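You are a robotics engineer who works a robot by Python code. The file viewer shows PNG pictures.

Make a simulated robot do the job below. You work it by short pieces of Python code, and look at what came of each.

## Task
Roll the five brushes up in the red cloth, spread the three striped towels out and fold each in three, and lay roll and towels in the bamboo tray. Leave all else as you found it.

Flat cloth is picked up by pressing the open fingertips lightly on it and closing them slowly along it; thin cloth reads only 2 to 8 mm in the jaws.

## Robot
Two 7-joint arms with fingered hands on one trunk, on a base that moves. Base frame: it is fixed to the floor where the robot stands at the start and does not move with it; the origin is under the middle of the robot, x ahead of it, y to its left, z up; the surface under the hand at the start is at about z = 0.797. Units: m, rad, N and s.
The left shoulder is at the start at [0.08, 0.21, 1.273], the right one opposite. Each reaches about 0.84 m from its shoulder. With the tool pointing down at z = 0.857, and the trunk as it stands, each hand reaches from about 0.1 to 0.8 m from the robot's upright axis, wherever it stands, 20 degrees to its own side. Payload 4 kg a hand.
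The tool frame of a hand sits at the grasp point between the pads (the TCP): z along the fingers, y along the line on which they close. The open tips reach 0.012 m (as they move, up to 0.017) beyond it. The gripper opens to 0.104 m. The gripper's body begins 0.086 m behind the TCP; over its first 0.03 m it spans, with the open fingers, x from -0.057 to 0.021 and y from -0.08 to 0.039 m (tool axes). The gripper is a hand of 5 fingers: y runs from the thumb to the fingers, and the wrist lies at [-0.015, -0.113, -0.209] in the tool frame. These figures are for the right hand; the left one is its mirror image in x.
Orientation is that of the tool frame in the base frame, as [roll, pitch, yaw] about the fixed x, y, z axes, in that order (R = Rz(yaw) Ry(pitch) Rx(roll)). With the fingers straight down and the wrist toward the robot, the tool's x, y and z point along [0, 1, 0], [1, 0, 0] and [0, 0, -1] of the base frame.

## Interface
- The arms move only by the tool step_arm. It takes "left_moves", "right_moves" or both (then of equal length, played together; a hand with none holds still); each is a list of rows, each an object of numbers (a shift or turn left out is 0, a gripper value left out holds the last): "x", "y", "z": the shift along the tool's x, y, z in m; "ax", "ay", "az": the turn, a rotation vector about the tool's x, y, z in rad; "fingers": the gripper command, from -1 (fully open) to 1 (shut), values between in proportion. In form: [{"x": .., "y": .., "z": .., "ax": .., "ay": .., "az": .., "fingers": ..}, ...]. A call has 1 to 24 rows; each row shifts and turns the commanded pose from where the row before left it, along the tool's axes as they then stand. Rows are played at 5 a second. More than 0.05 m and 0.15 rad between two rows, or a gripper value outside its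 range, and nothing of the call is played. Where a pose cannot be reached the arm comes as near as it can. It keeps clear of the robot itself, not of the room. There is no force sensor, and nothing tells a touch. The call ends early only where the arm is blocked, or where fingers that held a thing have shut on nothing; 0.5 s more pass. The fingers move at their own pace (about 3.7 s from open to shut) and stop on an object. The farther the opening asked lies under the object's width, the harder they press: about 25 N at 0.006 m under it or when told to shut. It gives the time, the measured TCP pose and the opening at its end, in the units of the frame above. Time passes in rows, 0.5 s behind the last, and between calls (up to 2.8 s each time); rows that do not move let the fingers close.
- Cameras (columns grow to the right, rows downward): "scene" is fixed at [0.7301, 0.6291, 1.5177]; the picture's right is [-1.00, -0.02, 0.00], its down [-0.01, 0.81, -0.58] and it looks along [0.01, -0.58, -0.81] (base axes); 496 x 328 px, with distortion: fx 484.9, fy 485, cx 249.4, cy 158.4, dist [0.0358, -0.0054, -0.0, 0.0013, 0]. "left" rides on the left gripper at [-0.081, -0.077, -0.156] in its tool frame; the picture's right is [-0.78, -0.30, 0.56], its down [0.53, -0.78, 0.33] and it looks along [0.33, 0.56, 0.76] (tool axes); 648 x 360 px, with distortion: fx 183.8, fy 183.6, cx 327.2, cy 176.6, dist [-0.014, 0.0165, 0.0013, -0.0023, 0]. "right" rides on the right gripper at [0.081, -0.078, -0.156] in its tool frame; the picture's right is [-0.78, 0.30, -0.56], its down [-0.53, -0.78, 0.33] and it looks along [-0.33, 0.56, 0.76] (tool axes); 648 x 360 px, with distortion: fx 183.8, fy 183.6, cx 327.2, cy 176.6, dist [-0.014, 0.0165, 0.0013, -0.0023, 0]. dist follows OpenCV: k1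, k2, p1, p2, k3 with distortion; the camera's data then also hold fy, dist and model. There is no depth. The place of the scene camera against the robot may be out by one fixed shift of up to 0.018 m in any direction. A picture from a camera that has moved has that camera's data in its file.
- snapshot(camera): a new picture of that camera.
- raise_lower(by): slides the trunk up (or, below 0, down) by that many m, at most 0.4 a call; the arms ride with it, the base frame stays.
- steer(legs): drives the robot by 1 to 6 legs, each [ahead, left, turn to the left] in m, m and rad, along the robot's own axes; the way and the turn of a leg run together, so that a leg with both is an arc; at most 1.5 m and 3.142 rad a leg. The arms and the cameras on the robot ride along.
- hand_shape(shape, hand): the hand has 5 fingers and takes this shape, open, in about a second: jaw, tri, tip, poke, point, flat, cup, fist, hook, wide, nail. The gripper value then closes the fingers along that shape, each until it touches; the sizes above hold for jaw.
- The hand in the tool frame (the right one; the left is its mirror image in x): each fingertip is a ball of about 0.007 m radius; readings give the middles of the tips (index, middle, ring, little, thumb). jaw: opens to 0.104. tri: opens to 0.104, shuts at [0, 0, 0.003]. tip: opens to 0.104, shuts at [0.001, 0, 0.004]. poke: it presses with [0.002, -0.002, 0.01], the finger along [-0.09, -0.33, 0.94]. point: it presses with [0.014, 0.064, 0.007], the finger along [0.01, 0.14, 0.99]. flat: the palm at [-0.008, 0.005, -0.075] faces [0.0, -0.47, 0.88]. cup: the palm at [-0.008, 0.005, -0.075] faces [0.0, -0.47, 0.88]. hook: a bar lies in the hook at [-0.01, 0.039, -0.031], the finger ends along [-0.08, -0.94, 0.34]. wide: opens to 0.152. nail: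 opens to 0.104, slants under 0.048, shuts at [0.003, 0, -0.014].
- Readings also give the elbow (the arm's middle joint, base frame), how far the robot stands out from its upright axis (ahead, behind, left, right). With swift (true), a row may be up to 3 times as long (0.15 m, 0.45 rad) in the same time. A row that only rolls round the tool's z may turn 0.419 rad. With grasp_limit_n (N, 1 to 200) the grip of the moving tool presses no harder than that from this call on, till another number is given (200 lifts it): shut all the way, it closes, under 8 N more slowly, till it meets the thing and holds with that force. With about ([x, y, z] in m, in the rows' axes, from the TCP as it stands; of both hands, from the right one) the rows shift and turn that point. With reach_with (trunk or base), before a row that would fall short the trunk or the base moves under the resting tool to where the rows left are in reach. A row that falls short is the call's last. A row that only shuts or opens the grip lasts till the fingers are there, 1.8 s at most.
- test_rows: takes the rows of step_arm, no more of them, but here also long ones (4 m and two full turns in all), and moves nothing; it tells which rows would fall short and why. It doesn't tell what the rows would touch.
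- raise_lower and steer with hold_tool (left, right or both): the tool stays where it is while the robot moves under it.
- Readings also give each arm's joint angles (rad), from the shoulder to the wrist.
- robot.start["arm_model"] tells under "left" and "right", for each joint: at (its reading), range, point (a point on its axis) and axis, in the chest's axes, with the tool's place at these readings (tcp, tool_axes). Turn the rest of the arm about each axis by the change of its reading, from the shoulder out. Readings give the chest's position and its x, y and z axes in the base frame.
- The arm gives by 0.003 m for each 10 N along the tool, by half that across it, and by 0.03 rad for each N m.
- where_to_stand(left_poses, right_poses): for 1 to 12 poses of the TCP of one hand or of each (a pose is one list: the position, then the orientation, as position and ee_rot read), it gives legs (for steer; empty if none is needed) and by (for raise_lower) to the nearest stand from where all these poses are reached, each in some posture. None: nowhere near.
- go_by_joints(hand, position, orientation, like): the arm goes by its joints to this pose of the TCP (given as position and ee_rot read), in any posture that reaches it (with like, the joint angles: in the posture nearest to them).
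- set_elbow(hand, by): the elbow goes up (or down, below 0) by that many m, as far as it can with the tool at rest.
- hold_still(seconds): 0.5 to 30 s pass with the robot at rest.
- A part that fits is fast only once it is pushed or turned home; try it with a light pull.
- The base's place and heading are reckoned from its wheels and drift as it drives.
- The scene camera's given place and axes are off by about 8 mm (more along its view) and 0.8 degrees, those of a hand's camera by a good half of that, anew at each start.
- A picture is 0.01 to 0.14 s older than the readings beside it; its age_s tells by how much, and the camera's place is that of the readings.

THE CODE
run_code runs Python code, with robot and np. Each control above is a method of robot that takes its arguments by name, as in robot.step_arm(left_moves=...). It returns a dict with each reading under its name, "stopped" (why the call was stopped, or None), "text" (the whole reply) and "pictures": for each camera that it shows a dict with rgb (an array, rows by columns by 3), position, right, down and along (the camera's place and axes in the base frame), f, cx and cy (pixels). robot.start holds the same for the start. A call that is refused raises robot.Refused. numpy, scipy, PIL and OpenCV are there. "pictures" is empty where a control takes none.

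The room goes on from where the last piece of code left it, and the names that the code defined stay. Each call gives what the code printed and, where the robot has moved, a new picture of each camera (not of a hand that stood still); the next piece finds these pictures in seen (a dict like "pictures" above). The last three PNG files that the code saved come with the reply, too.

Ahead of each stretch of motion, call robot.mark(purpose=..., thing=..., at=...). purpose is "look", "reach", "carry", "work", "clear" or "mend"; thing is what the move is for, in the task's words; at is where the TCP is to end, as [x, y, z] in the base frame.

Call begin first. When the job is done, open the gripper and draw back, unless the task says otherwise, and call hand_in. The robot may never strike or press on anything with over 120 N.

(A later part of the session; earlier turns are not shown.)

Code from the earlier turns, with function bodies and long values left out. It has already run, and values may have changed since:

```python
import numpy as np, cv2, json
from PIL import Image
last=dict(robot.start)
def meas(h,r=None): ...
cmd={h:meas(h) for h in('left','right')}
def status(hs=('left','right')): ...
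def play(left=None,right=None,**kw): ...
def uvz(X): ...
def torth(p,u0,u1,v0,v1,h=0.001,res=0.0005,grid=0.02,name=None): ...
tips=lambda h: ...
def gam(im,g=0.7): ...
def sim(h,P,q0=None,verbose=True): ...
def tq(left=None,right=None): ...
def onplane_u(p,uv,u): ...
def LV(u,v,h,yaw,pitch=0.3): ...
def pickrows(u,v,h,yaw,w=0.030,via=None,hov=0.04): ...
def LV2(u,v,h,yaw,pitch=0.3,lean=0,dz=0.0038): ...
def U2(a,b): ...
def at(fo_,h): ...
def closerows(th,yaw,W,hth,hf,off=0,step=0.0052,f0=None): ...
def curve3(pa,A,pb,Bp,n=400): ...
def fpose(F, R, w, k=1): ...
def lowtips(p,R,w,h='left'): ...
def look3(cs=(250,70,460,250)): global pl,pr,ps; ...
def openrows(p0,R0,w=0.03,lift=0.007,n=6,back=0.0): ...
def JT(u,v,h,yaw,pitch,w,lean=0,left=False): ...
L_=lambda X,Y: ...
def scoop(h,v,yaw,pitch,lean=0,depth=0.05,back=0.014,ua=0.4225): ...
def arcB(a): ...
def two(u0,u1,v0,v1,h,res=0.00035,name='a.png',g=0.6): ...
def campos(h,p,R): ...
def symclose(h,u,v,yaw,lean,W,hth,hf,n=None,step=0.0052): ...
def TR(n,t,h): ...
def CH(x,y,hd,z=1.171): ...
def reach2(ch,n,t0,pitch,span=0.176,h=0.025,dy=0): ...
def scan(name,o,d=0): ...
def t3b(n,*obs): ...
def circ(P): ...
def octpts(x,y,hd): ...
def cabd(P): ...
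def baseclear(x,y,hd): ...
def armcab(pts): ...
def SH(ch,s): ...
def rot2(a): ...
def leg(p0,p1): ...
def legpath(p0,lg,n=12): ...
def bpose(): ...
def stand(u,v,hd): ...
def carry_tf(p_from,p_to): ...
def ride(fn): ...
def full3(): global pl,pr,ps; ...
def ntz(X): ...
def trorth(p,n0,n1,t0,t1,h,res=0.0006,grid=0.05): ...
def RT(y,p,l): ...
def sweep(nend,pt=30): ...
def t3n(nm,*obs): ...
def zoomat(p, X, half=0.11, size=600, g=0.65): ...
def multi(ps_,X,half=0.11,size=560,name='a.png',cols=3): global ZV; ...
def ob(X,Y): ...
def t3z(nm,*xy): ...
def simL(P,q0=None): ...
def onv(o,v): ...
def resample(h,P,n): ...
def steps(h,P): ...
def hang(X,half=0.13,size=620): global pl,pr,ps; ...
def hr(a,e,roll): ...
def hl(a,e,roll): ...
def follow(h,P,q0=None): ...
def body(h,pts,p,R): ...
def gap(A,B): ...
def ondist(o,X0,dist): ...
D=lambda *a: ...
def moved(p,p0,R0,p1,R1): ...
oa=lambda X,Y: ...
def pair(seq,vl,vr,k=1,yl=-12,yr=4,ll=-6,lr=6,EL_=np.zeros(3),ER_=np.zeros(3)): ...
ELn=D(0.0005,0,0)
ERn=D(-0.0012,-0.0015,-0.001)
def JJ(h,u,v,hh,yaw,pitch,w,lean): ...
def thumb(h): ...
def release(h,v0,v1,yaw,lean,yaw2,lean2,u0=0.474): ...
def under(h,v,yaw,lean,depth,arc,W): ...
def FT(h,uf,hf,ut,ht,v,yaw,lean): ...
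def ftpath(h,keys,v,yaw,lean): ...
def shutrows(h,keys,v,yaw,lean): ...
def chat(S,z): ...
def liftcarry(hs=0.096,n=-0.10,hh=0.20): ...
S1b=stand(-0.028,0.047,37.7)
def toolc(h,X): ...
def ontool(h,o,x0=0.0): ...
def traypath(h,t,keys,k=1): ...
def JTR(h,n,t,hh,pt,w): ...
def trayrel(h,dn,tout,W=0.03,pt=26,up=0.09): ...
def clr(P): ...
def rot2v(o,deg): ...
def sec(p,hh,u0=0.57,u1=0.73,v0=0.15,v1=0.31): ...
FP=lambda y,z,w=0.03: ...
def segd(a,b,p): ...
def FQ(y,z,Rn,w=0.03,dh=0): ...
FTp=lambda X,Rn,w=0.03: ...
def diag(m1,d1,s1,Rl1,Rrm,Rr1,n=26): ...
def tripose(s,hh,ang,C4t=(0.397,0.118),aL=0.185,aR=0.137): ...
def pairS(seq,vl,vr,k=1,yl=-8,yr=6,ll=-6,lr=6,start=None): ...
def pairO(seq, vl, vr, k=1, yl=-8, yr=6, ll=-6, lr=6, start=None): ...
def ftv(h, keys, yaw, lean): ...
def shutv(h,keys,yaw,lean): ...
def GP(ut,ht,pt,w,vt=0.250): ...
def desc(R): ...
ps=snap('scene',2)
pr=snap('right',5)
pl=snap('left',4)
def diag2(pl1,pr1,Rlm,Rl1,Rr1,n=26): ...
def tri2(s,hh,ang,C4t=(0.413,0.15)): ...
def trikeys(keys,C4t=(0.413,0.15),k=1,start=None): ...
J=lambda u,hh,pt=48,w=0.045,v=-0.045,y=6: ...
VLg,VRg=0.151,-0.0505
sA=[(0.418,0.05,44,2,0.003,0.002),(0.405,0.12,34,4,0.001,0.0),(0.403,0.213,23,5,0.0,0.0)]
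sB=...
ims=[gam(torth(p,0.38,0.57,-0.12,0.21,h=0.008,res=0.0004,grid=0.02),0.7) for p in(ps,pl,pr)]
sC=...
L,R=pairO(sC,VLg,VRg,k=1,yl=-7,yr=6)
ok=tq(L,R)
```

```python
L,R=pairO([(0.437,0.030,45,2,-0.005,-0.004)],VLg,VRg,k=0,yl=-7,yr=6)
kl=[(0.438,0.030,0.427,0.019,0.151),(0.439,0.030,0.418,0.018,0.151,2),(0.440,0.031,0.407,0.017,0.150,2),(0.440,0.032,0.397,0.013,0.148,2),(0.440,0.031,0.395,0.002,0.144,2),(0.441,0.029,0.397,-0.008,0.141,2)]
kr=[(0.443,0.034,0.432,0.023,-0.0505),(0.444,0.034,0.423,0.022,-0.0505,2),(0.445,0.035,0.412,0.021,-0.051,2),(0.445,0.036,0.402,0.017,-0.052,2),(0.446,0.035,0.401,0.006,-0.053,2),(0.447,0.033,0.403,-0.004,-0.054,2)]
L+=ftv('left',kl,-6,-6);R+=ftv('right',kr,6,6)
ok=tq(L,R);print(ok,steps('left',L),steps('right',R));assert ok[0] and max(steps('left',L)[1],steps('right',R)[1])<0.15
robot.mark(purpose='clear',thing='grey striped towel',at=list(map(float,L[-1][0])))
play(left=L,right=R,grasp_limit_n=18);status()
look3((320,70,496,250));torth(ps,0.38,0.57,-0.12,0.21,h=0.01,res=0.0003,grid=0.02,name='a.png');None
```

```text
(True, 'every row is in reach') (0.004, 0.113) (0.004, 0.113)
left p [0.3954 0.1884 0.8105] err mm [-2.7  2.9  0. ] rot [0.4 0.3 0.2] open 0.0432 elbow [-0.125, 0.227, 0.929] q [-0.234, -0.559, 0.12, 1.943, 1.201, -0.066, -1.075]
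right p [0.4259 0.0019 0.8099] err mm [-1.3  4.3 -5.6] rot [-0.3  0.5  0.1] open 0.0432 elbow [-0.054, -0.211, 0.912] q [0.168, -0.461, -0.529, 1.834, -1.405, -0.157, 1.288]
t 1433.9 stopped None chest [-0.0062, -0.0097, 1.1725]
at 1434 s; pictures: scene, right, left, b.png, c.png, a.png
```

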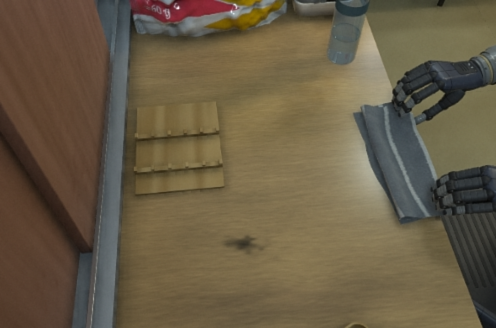

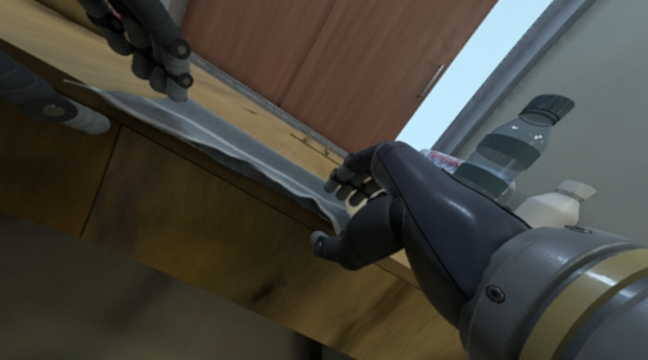

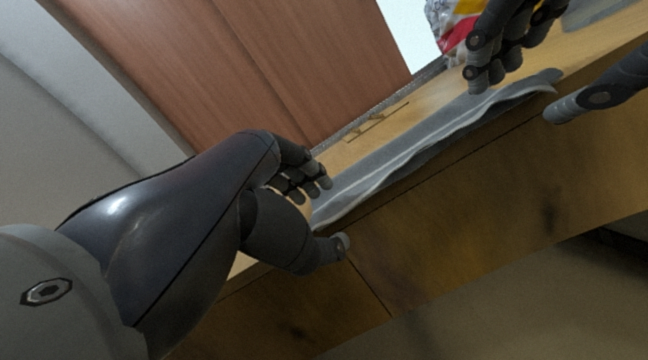

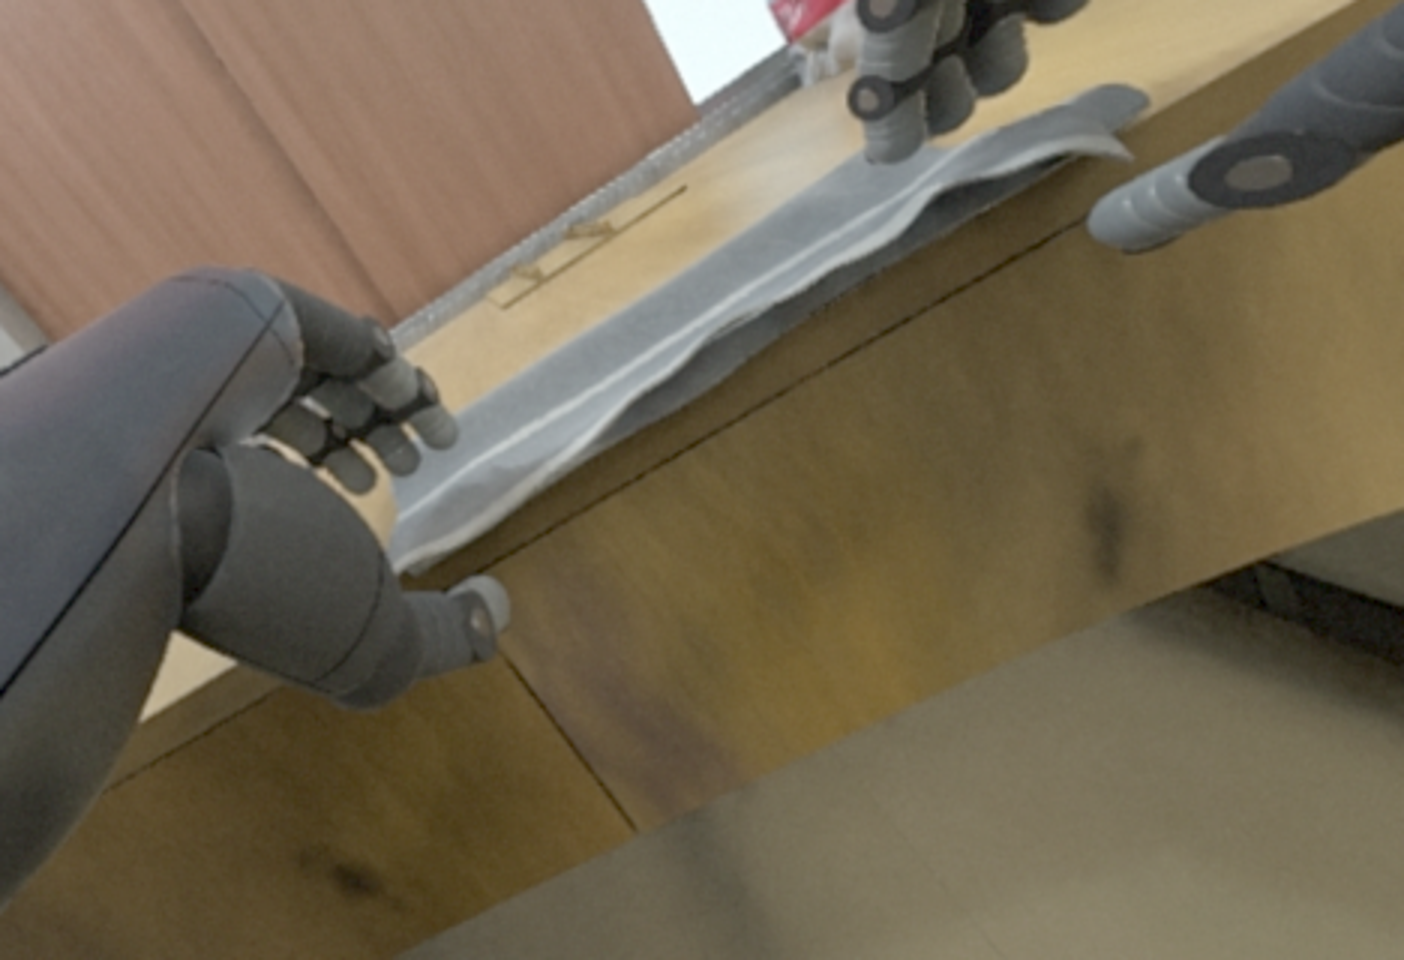

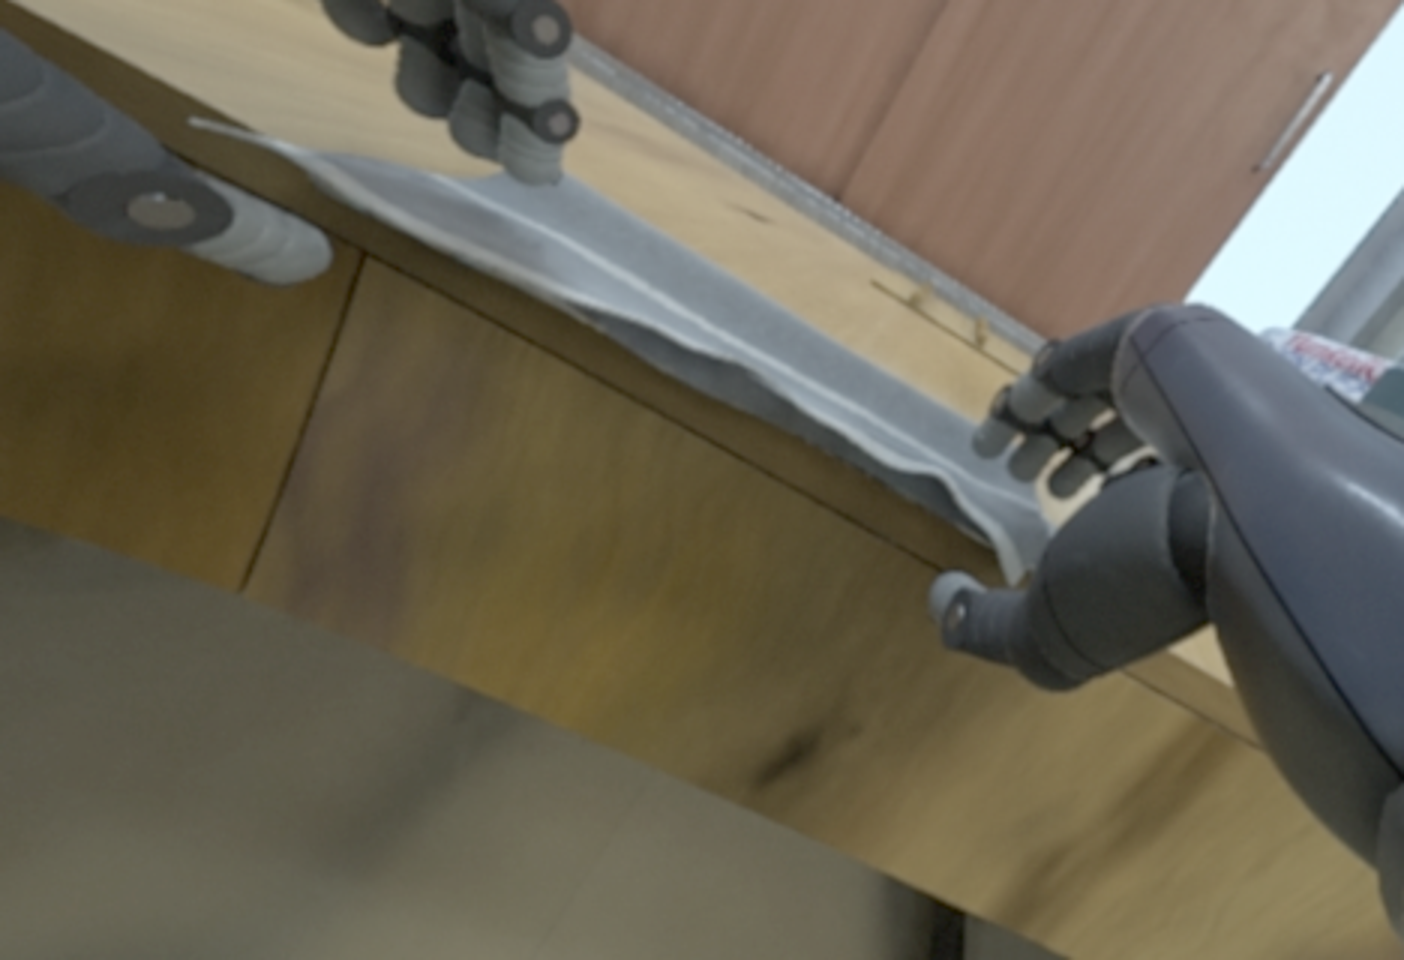

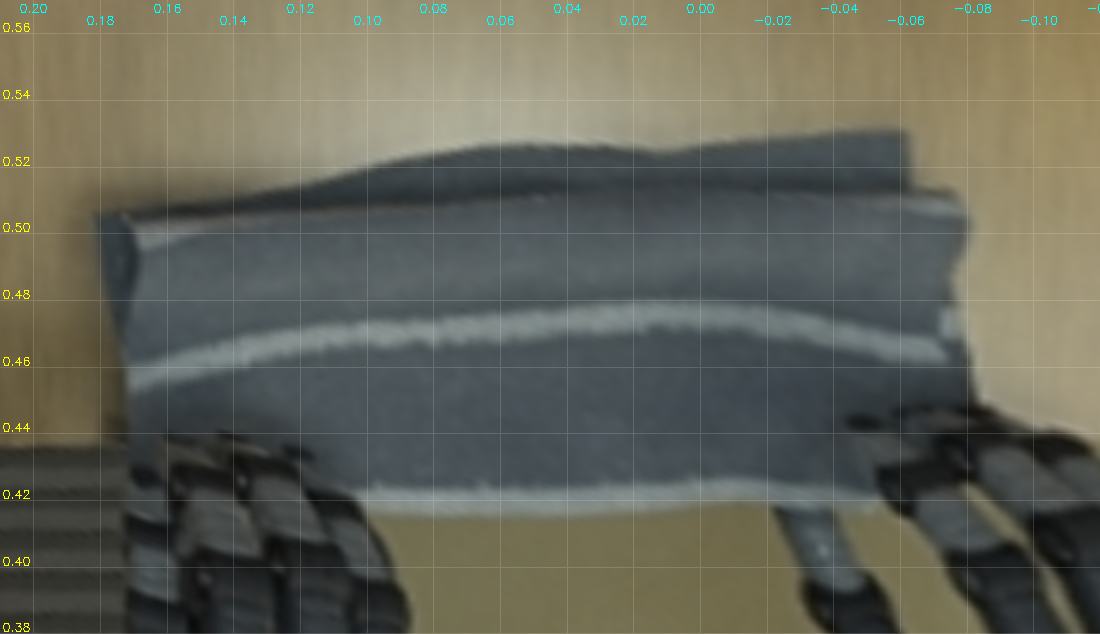

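```python
dh=0.0042
kl=[(0.441,0.029,0.397,-0.008,0.141),(0.443,0.020,0.402,-0.018,0.141,2),(0.445,0.0126,0.412,-0.021,0.141,2),(0.440,0.0120,0.414,-0.020,0.141,2),(0.435,0.0120,0.415,-0.016,0.141,2),(0.433,0.0116,0.417,-0.008,0.141,1),(0.4325,0.0110,0.421,-0.001,0.141,2)]
kr=[(0.447,0.033,0.403,-0.004,-0.054),(0.452,0.022+dh,0.408,-0.020+dh,-0.054,2),(0.456,0.0128+dh,0.418,-0.022+dh,-0.054,2),(0.446,0.0120+dh,0.418,-0.020+dh,-0.054,2),(0.436,0.0120+dh,0.416,-0.016+dh,-0.054,2),(0.4335,0.0116+dh,0.4175,-0.008+dh,-0.054,1),(0.4325,0.0110+dh,0.421,-0.001+dh,-0.054,2)]
L=shutv('left',kl,-6,-6);R=shutv('right',kr,6,6);L+=[(L[-1][0],L[-1][1],1.0)];R+=[(R[-1][0],R[-1][1],1.0)]
ok=tq(L,R);print(ok,steps('left',L),steps('right',R));assert ok[0] and max(steps('left',L)[1],steps('right',R)[1])<0.15
robot.mark(purpose='reach',thing='folded grey striped towel',at=list(map(float,L[-1][0])))
play(left=L,right=R,grasp_limit_n=18);status()
look3((320,70,496,250))
```

```text
(True, 'every row is in reach') (0.005, 0.054) (0.005, 0.063)
left p [0.4025 0.1901 0.8067] err mm [-2.8  2.1  2.1] rot [ 0.2 -0.2  0.2] open 0.0 elbow [-0.091, 0.342, 0.944] q [-0.909, -0.642, 0.382, 1.801, 1.079, 0.436, -0.702]
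right p [0.4276 0.0005 0.8068] err mm [-1.2  4.4 -3. ] rot [-0.5  0.2  0.4] open 0.0 elbow [-0.026, -0.265, 0.904] q [-0.279, -0.394, -0.264, 1.714, -2.145, -0.398, 2.168]
t 1436.7 stopped None chest [-0.007, -0.0092, 1.1731]
at 1438 s; pictures: scene, right, left, a.png, b.png, c.png
```

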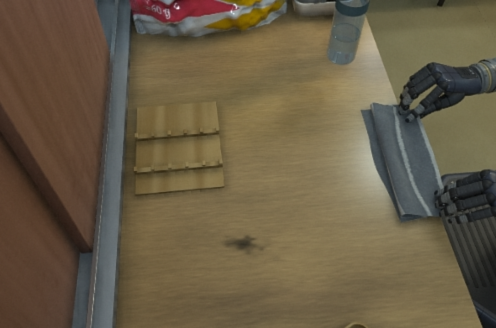

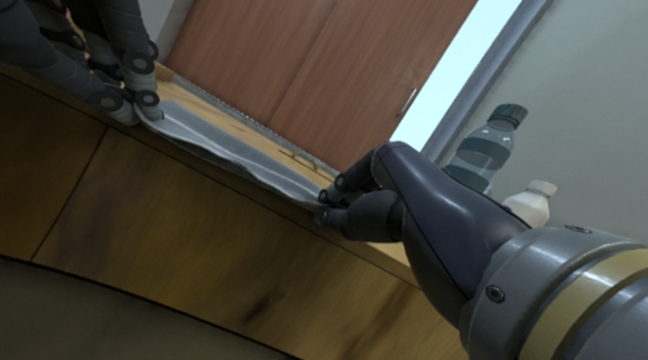

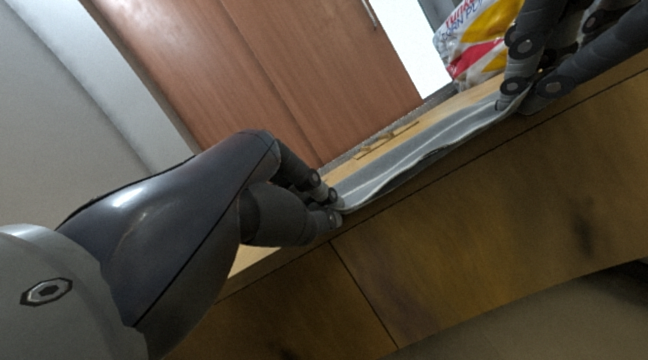

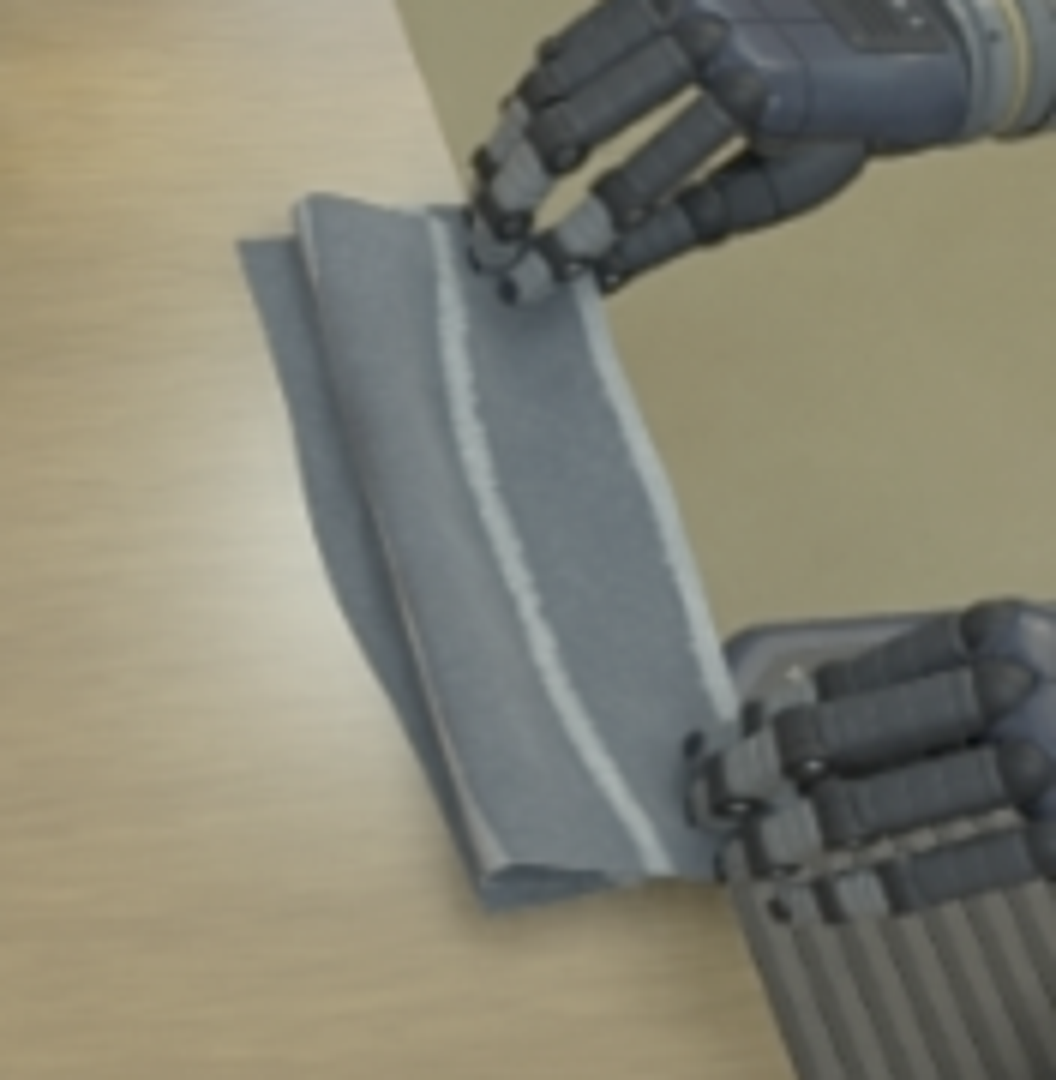

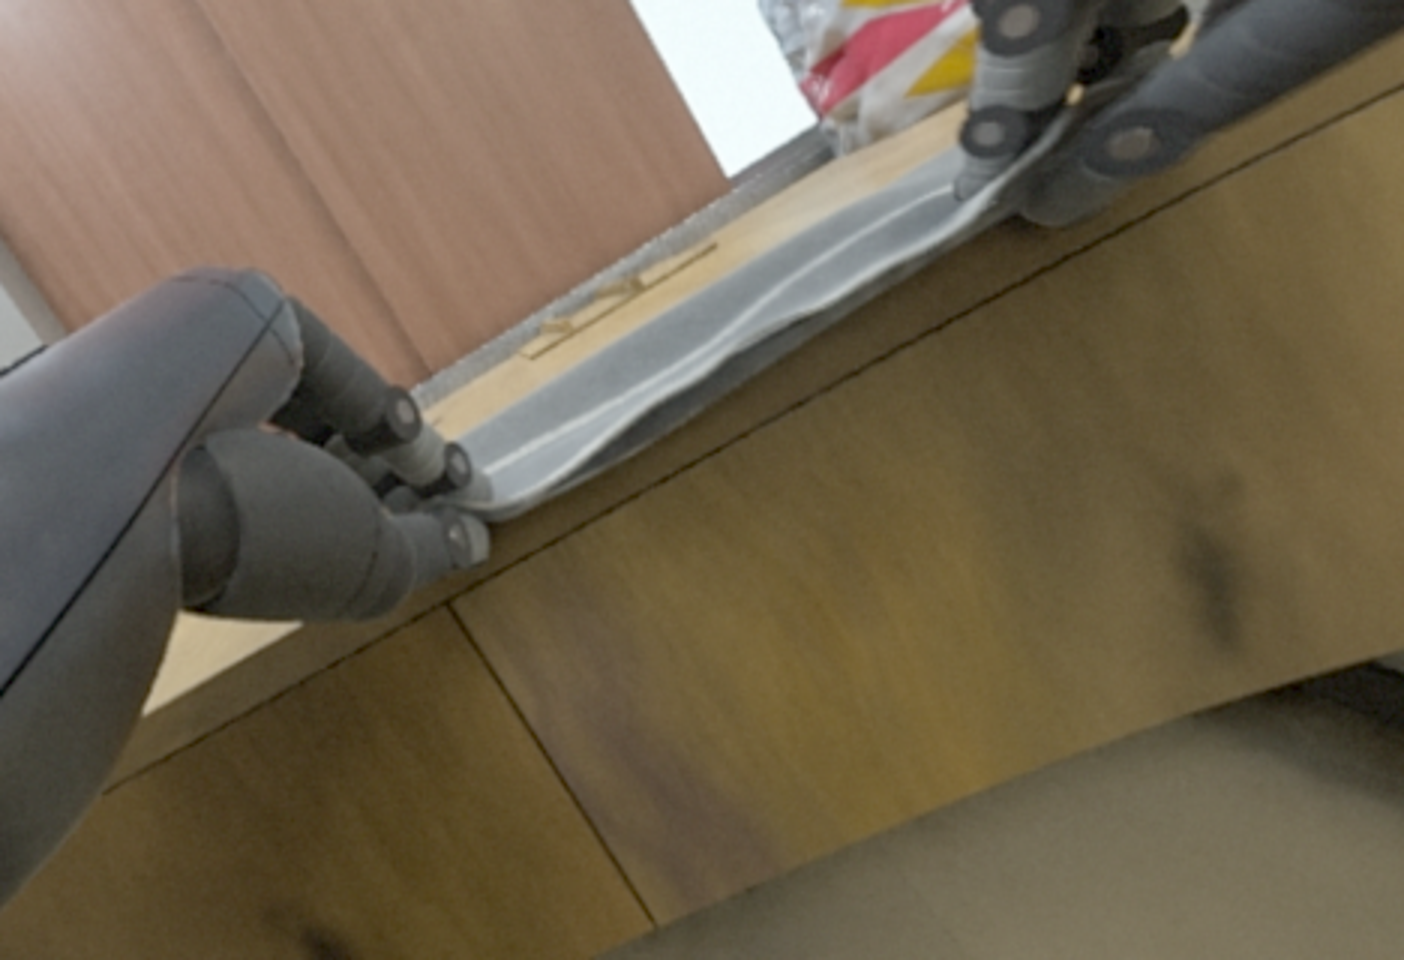

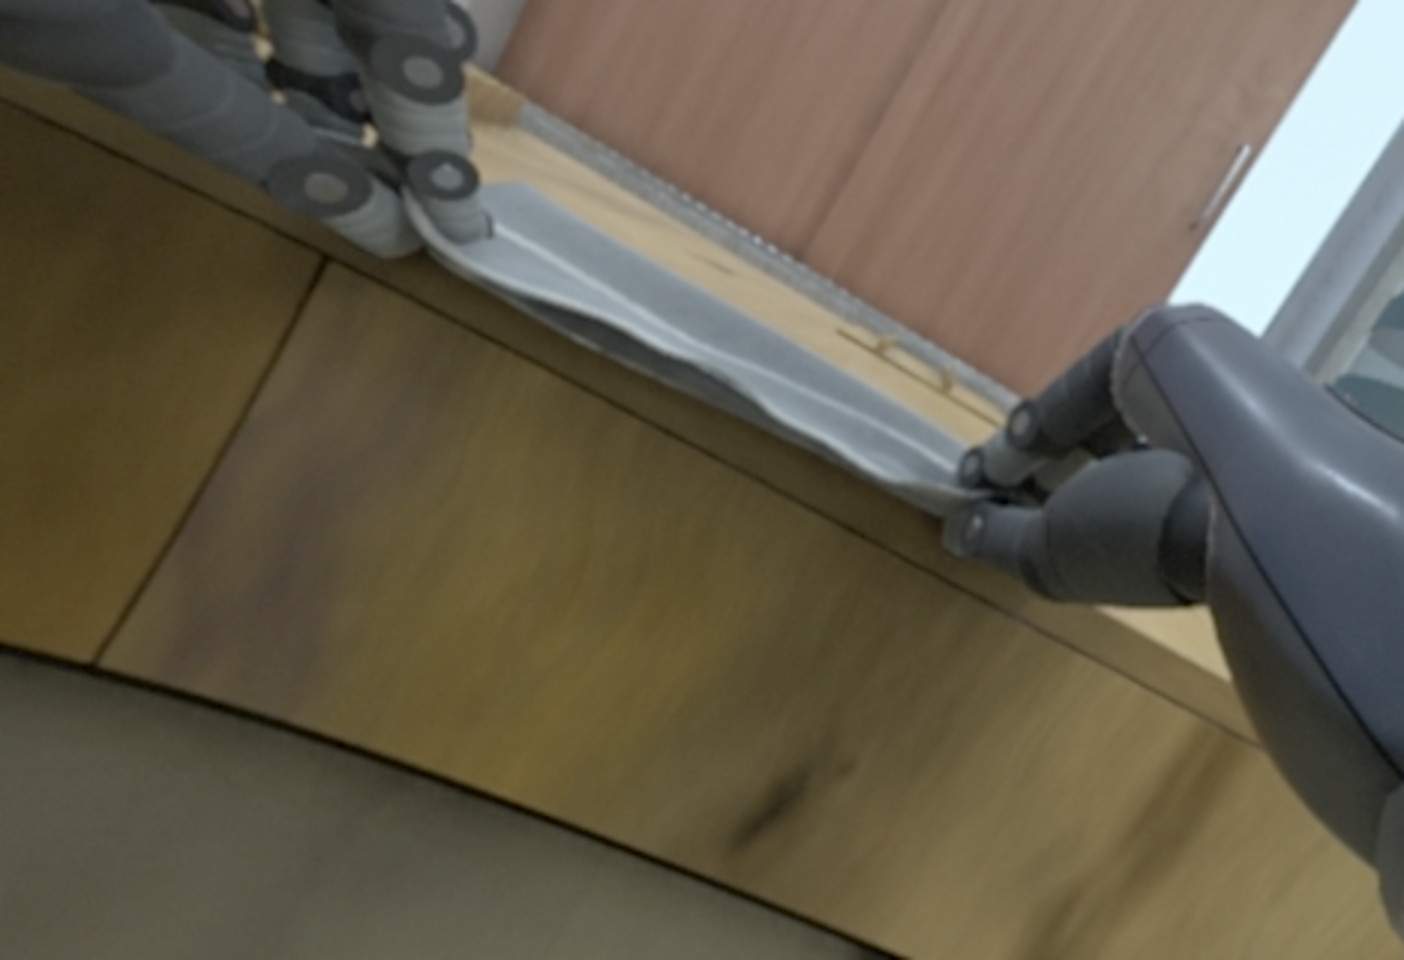

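```python
f=carry_tf(S1b,bpose());sp=np.linalg.norm(cmd['left'][0]-cmd['right'][0]);print(sp)
LC,RC=liftcarry(sp/2+0.001,-0.10,0.165)
ok=tq(LC,RC);print(ok,steps('left',LC),steps('right',RC));sim('right',RC);simL(LC);assert ok[0]
robot.mark(purpose='carry',thing='folded grey striped towel',at=list(map(float,LC[5][0])))
play(left=LC[:6],right=RC[:6],grasp_limit_n=18);status()
sim('right',RC[6:]);simL(LC[6:])
look3((280,20,496,250))
```

```text
0.19348442501858967
(True, 'every row is in reach') (0.037, 0.018) (0.035, 0.019)
err 0.0001 bottle 0.072 margin 0.60 elbow_h 0.08 q [-0.19  0.81 -0.26  1.04 -0.41 -0.58  0.65]
L err 0.1662 cab 0.019 margin 0.03 elbow [0.11 0.42 0.18] [-1.84 -0.86  1.5   1.64  2.83  0.11 -1.88]
left p [0.466  0.199  0.9063] err mm [-1.2  2.1 -1.4] rot [0.4 0.1 0. ] open 0.0 elbow [-0.049, 0.181, 0.89] q [0.175, -0.279, -0.099, 2.035, 0.757, -0.407, -0.705]
right p [0.4885 0.0082 0.9066] err mm [-1.   3.5 -5.9] rot [-0.5  0.6  0.3] open 0.0 elbow [0.02, -0.22, 0.882] q [0.122, -0.197, -0.585, 1.939, -0.848, -0.387, 0.799]
t 1440.2 stopped None chest [-0.0057, -0.0093, 1.173]
err 0.0000 bottle 0.062 margin 0.66 elbow_h 0.08 q [-0.07  0.84 -0.51  1.05 -0.38 -0.62  0.81]
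L err 0.0000 cab 0.213 margin 0.59 elbow [0.27 0.23 0.15] [ 0.16  0.79 -0.14  1.06  0.64 -0.57 -0.45]
at 1441 s; pictures: scene, right, left, a.png, b.png, c.png
```

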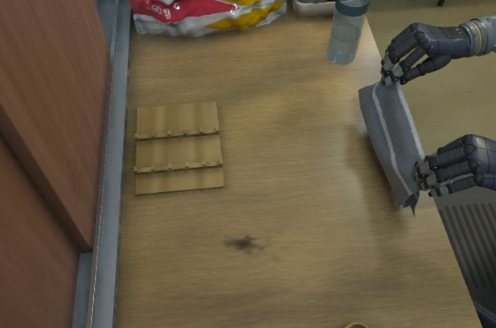

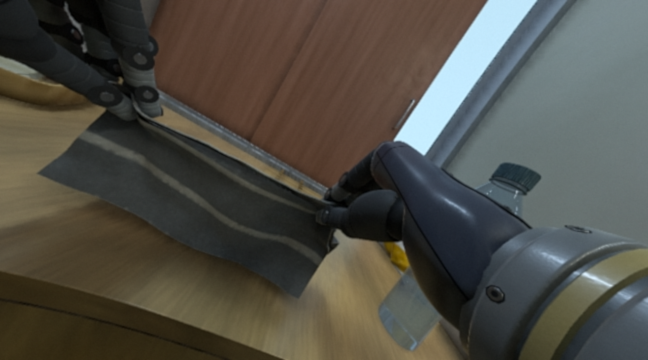

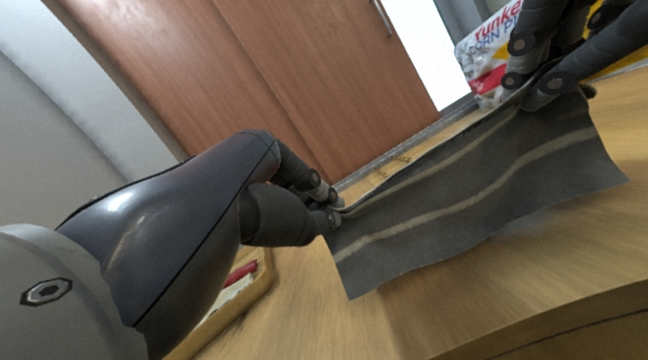

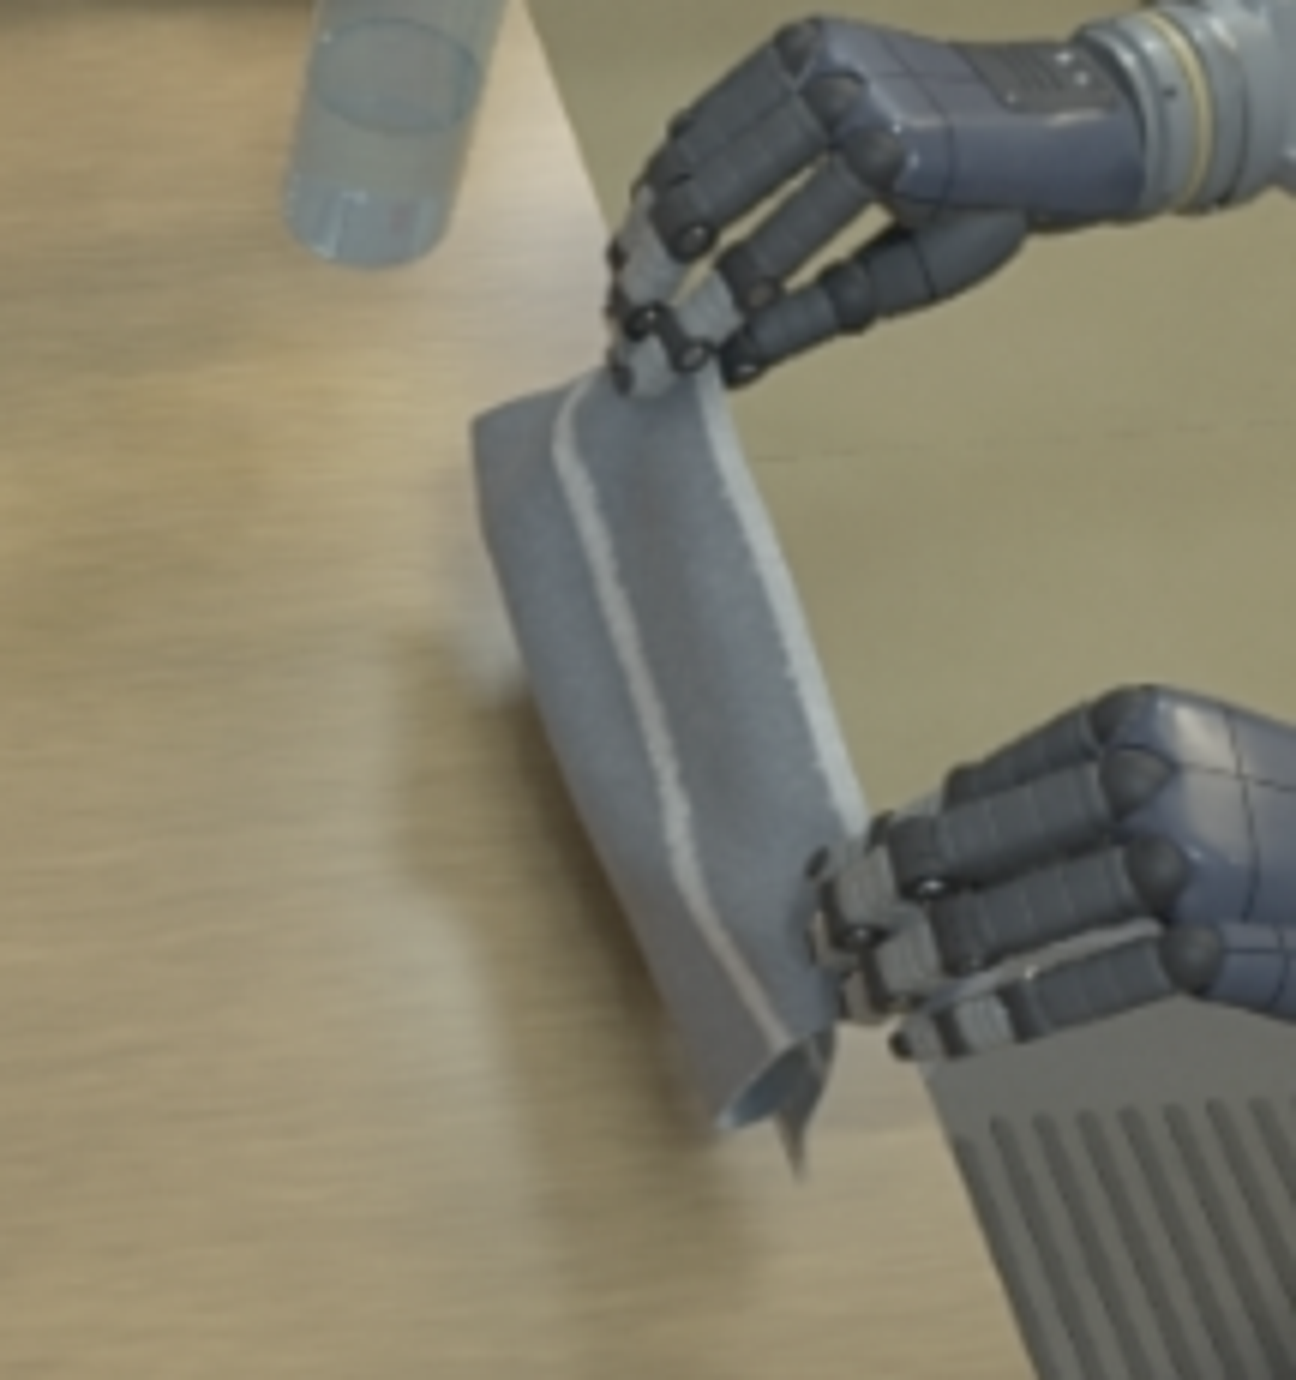

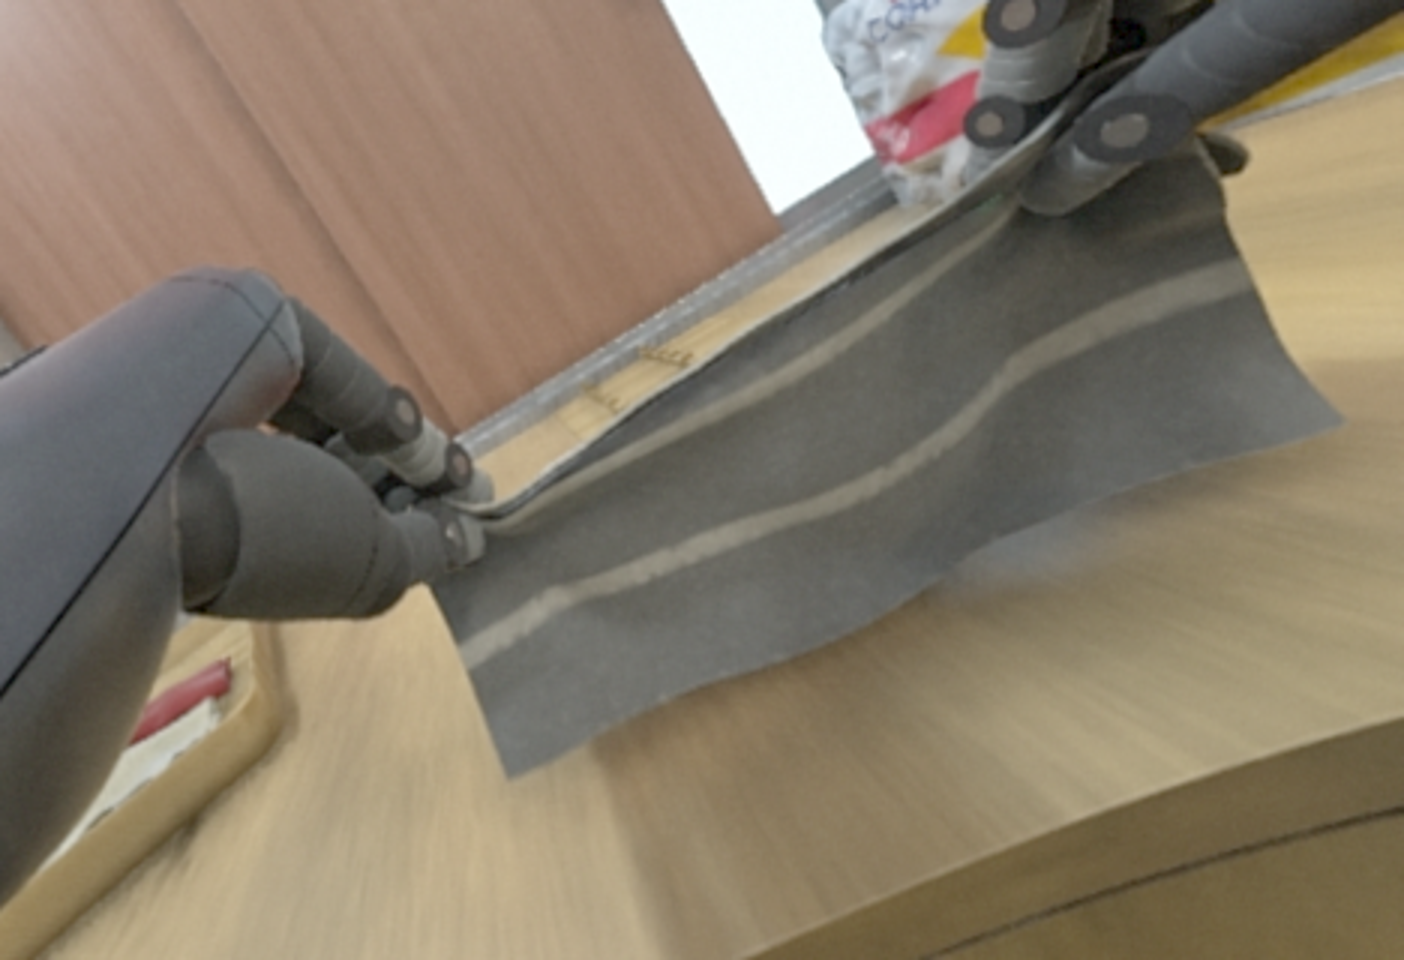

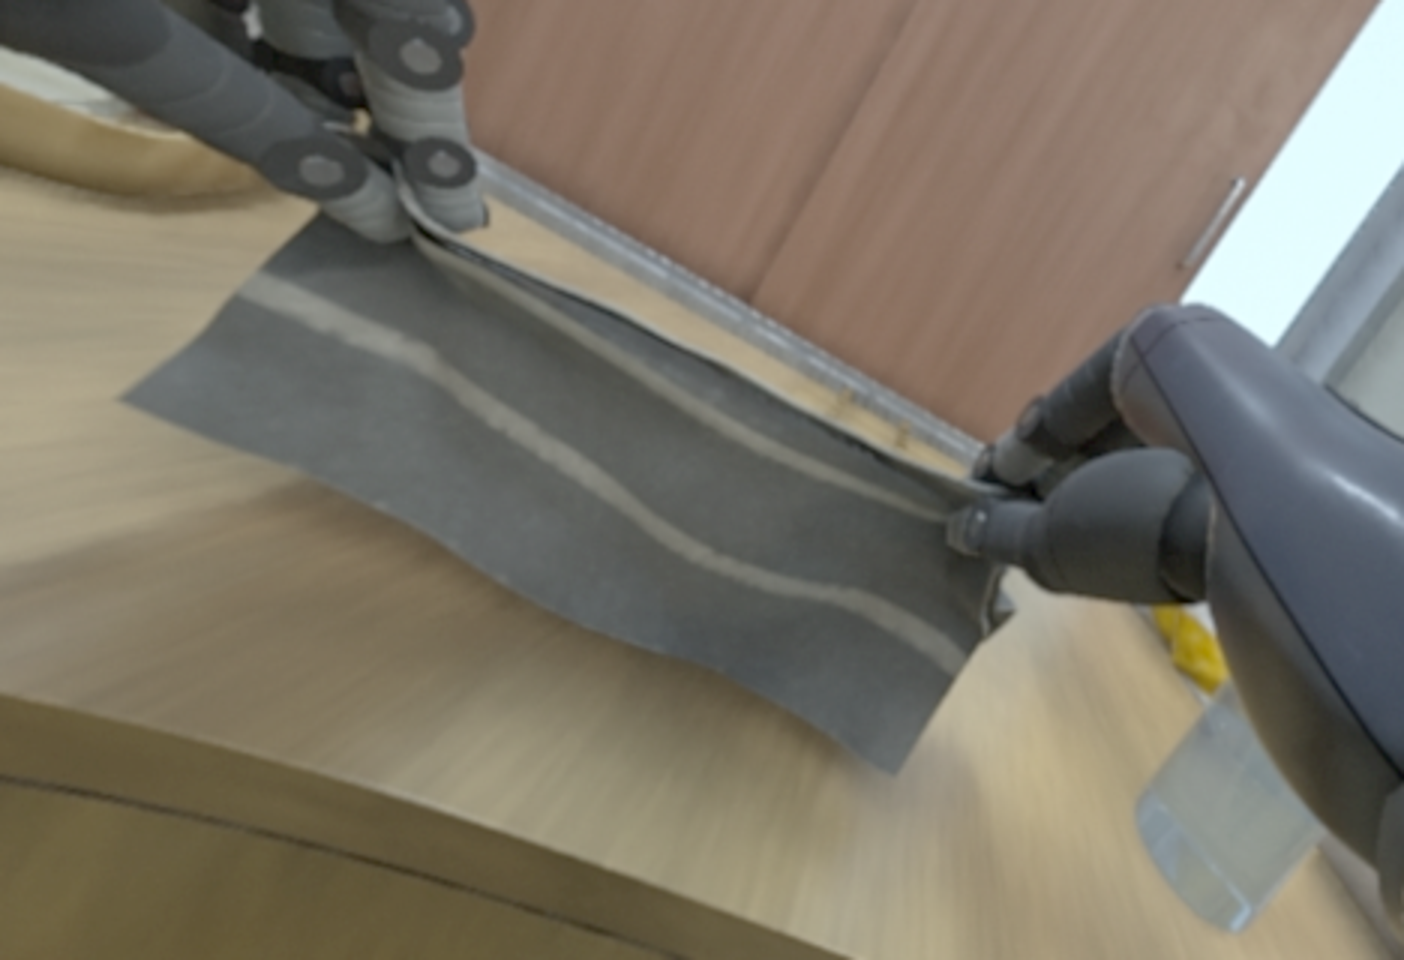

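```python
ok=tq(LC[6:],RC[6:]);print(ok);assert ok[0]
robot.mark(purpose='carry',thing='folded grey striped towel',at=list(map(float,TR(-0.10,0.097,0.165))))
play(left=LC[6:],right=RC[6:],grasp_limit_n=18);status()
el=uvz(np.array(last['left_elbow'])) if 'left_elbow' in last else None;print(el)
assert abs(last['left_joint angles'][2])<0.45
wp=[bpose(),stand(-0.026,0.02,21),S1b]; lg=[leg(a,b) for a,b in zip(wp,wp[1:])]
ride(lambda:robot.steer(legs=lg));status()
print(ntz(meas('left')[0]).round(3),ntz(meas('right')[0]).round(3))
```

```text
(True, 'every row is in reach')
left p [0.7377 0.2503 0.958 ] err mm [-0.5  1.2 -4. ] rot [ 0.5 -0.1 -0.1] open 0.0 elbow [0.237, 0.264, 0.945] q [0.168, 0.775, -0.152, 1.086, 0.634, -0.585, -0.431]
right p [0.7459 0.0576 0.9574] err mm [-0.4  3.8 -4.6] rot [-0.6  0.6  0.3] open 0.0 elbow [0.3, -0.182, 0.955] q [-0.073, 0.817, -0.504, 1.072, -0.403, -0.613, 0.834]
t 1443.4 stopped None chest [-0.0026, -0.0087, 1.173]
[0.2654 0.2355 0.148 ]
stopped None base [-0.027  0.048] 37.8 chest z 1.173
left p [0.4645 0.655  0.9582] err mm [-1.1  0.8 -4. ] rot [ 0.5 -0.1 -0.1] open 0.0 elbow [0.031, 0.405, 0.9449] q [0.168, 0.775, -0.152, 1.086, 0.634, -0.583, -0.433]
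right p [0.5724 0.495  0.9573] err mm [-2.4  3.  -4.6] rot [-0.6  0.6  0.3] open 0.0 elbow [0.319, 0.058, 0.955] q [-0.072, 0.819, -0.506, 1.073, -0.396, -0.62, 0.829]
t 1445.8 stopped None chest [-0.0298, 0.046, 1.173]
[-0.1    0.099  0.161] [-0.1   -0.094  0.16 ]
at 1446 s; pictures: scene, right, left
```

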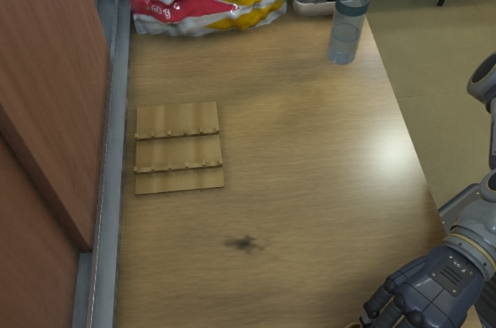

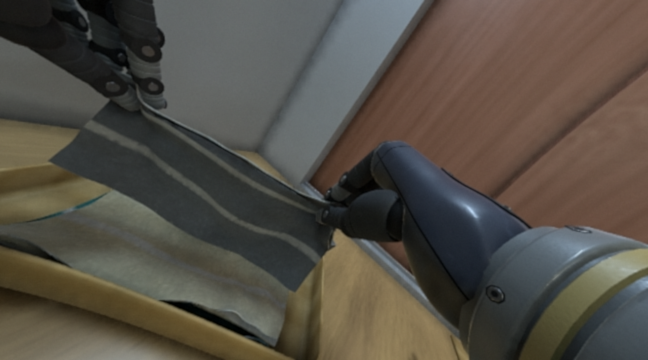

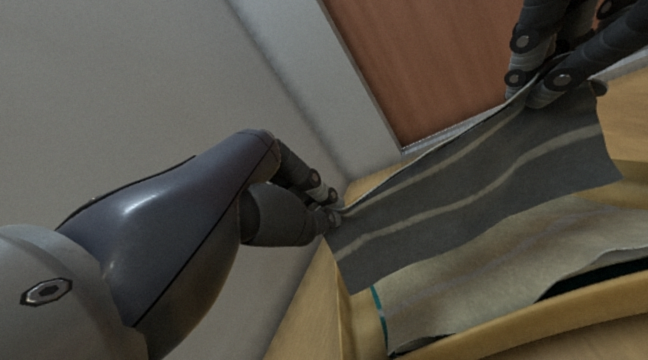

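```python
hang(TR(-0.09,0,0.08),half=0.17)
ims=[gam(trorth(p,-0.2,0.1,-0.2,0.2,0.025,0.0005,0.02),0.7) for p in(pl,pr)]
Image.fromarray(np.hstack(ims)).save('b.png')
```

```text
at 1447 s; pictures: a.png, b.png
```

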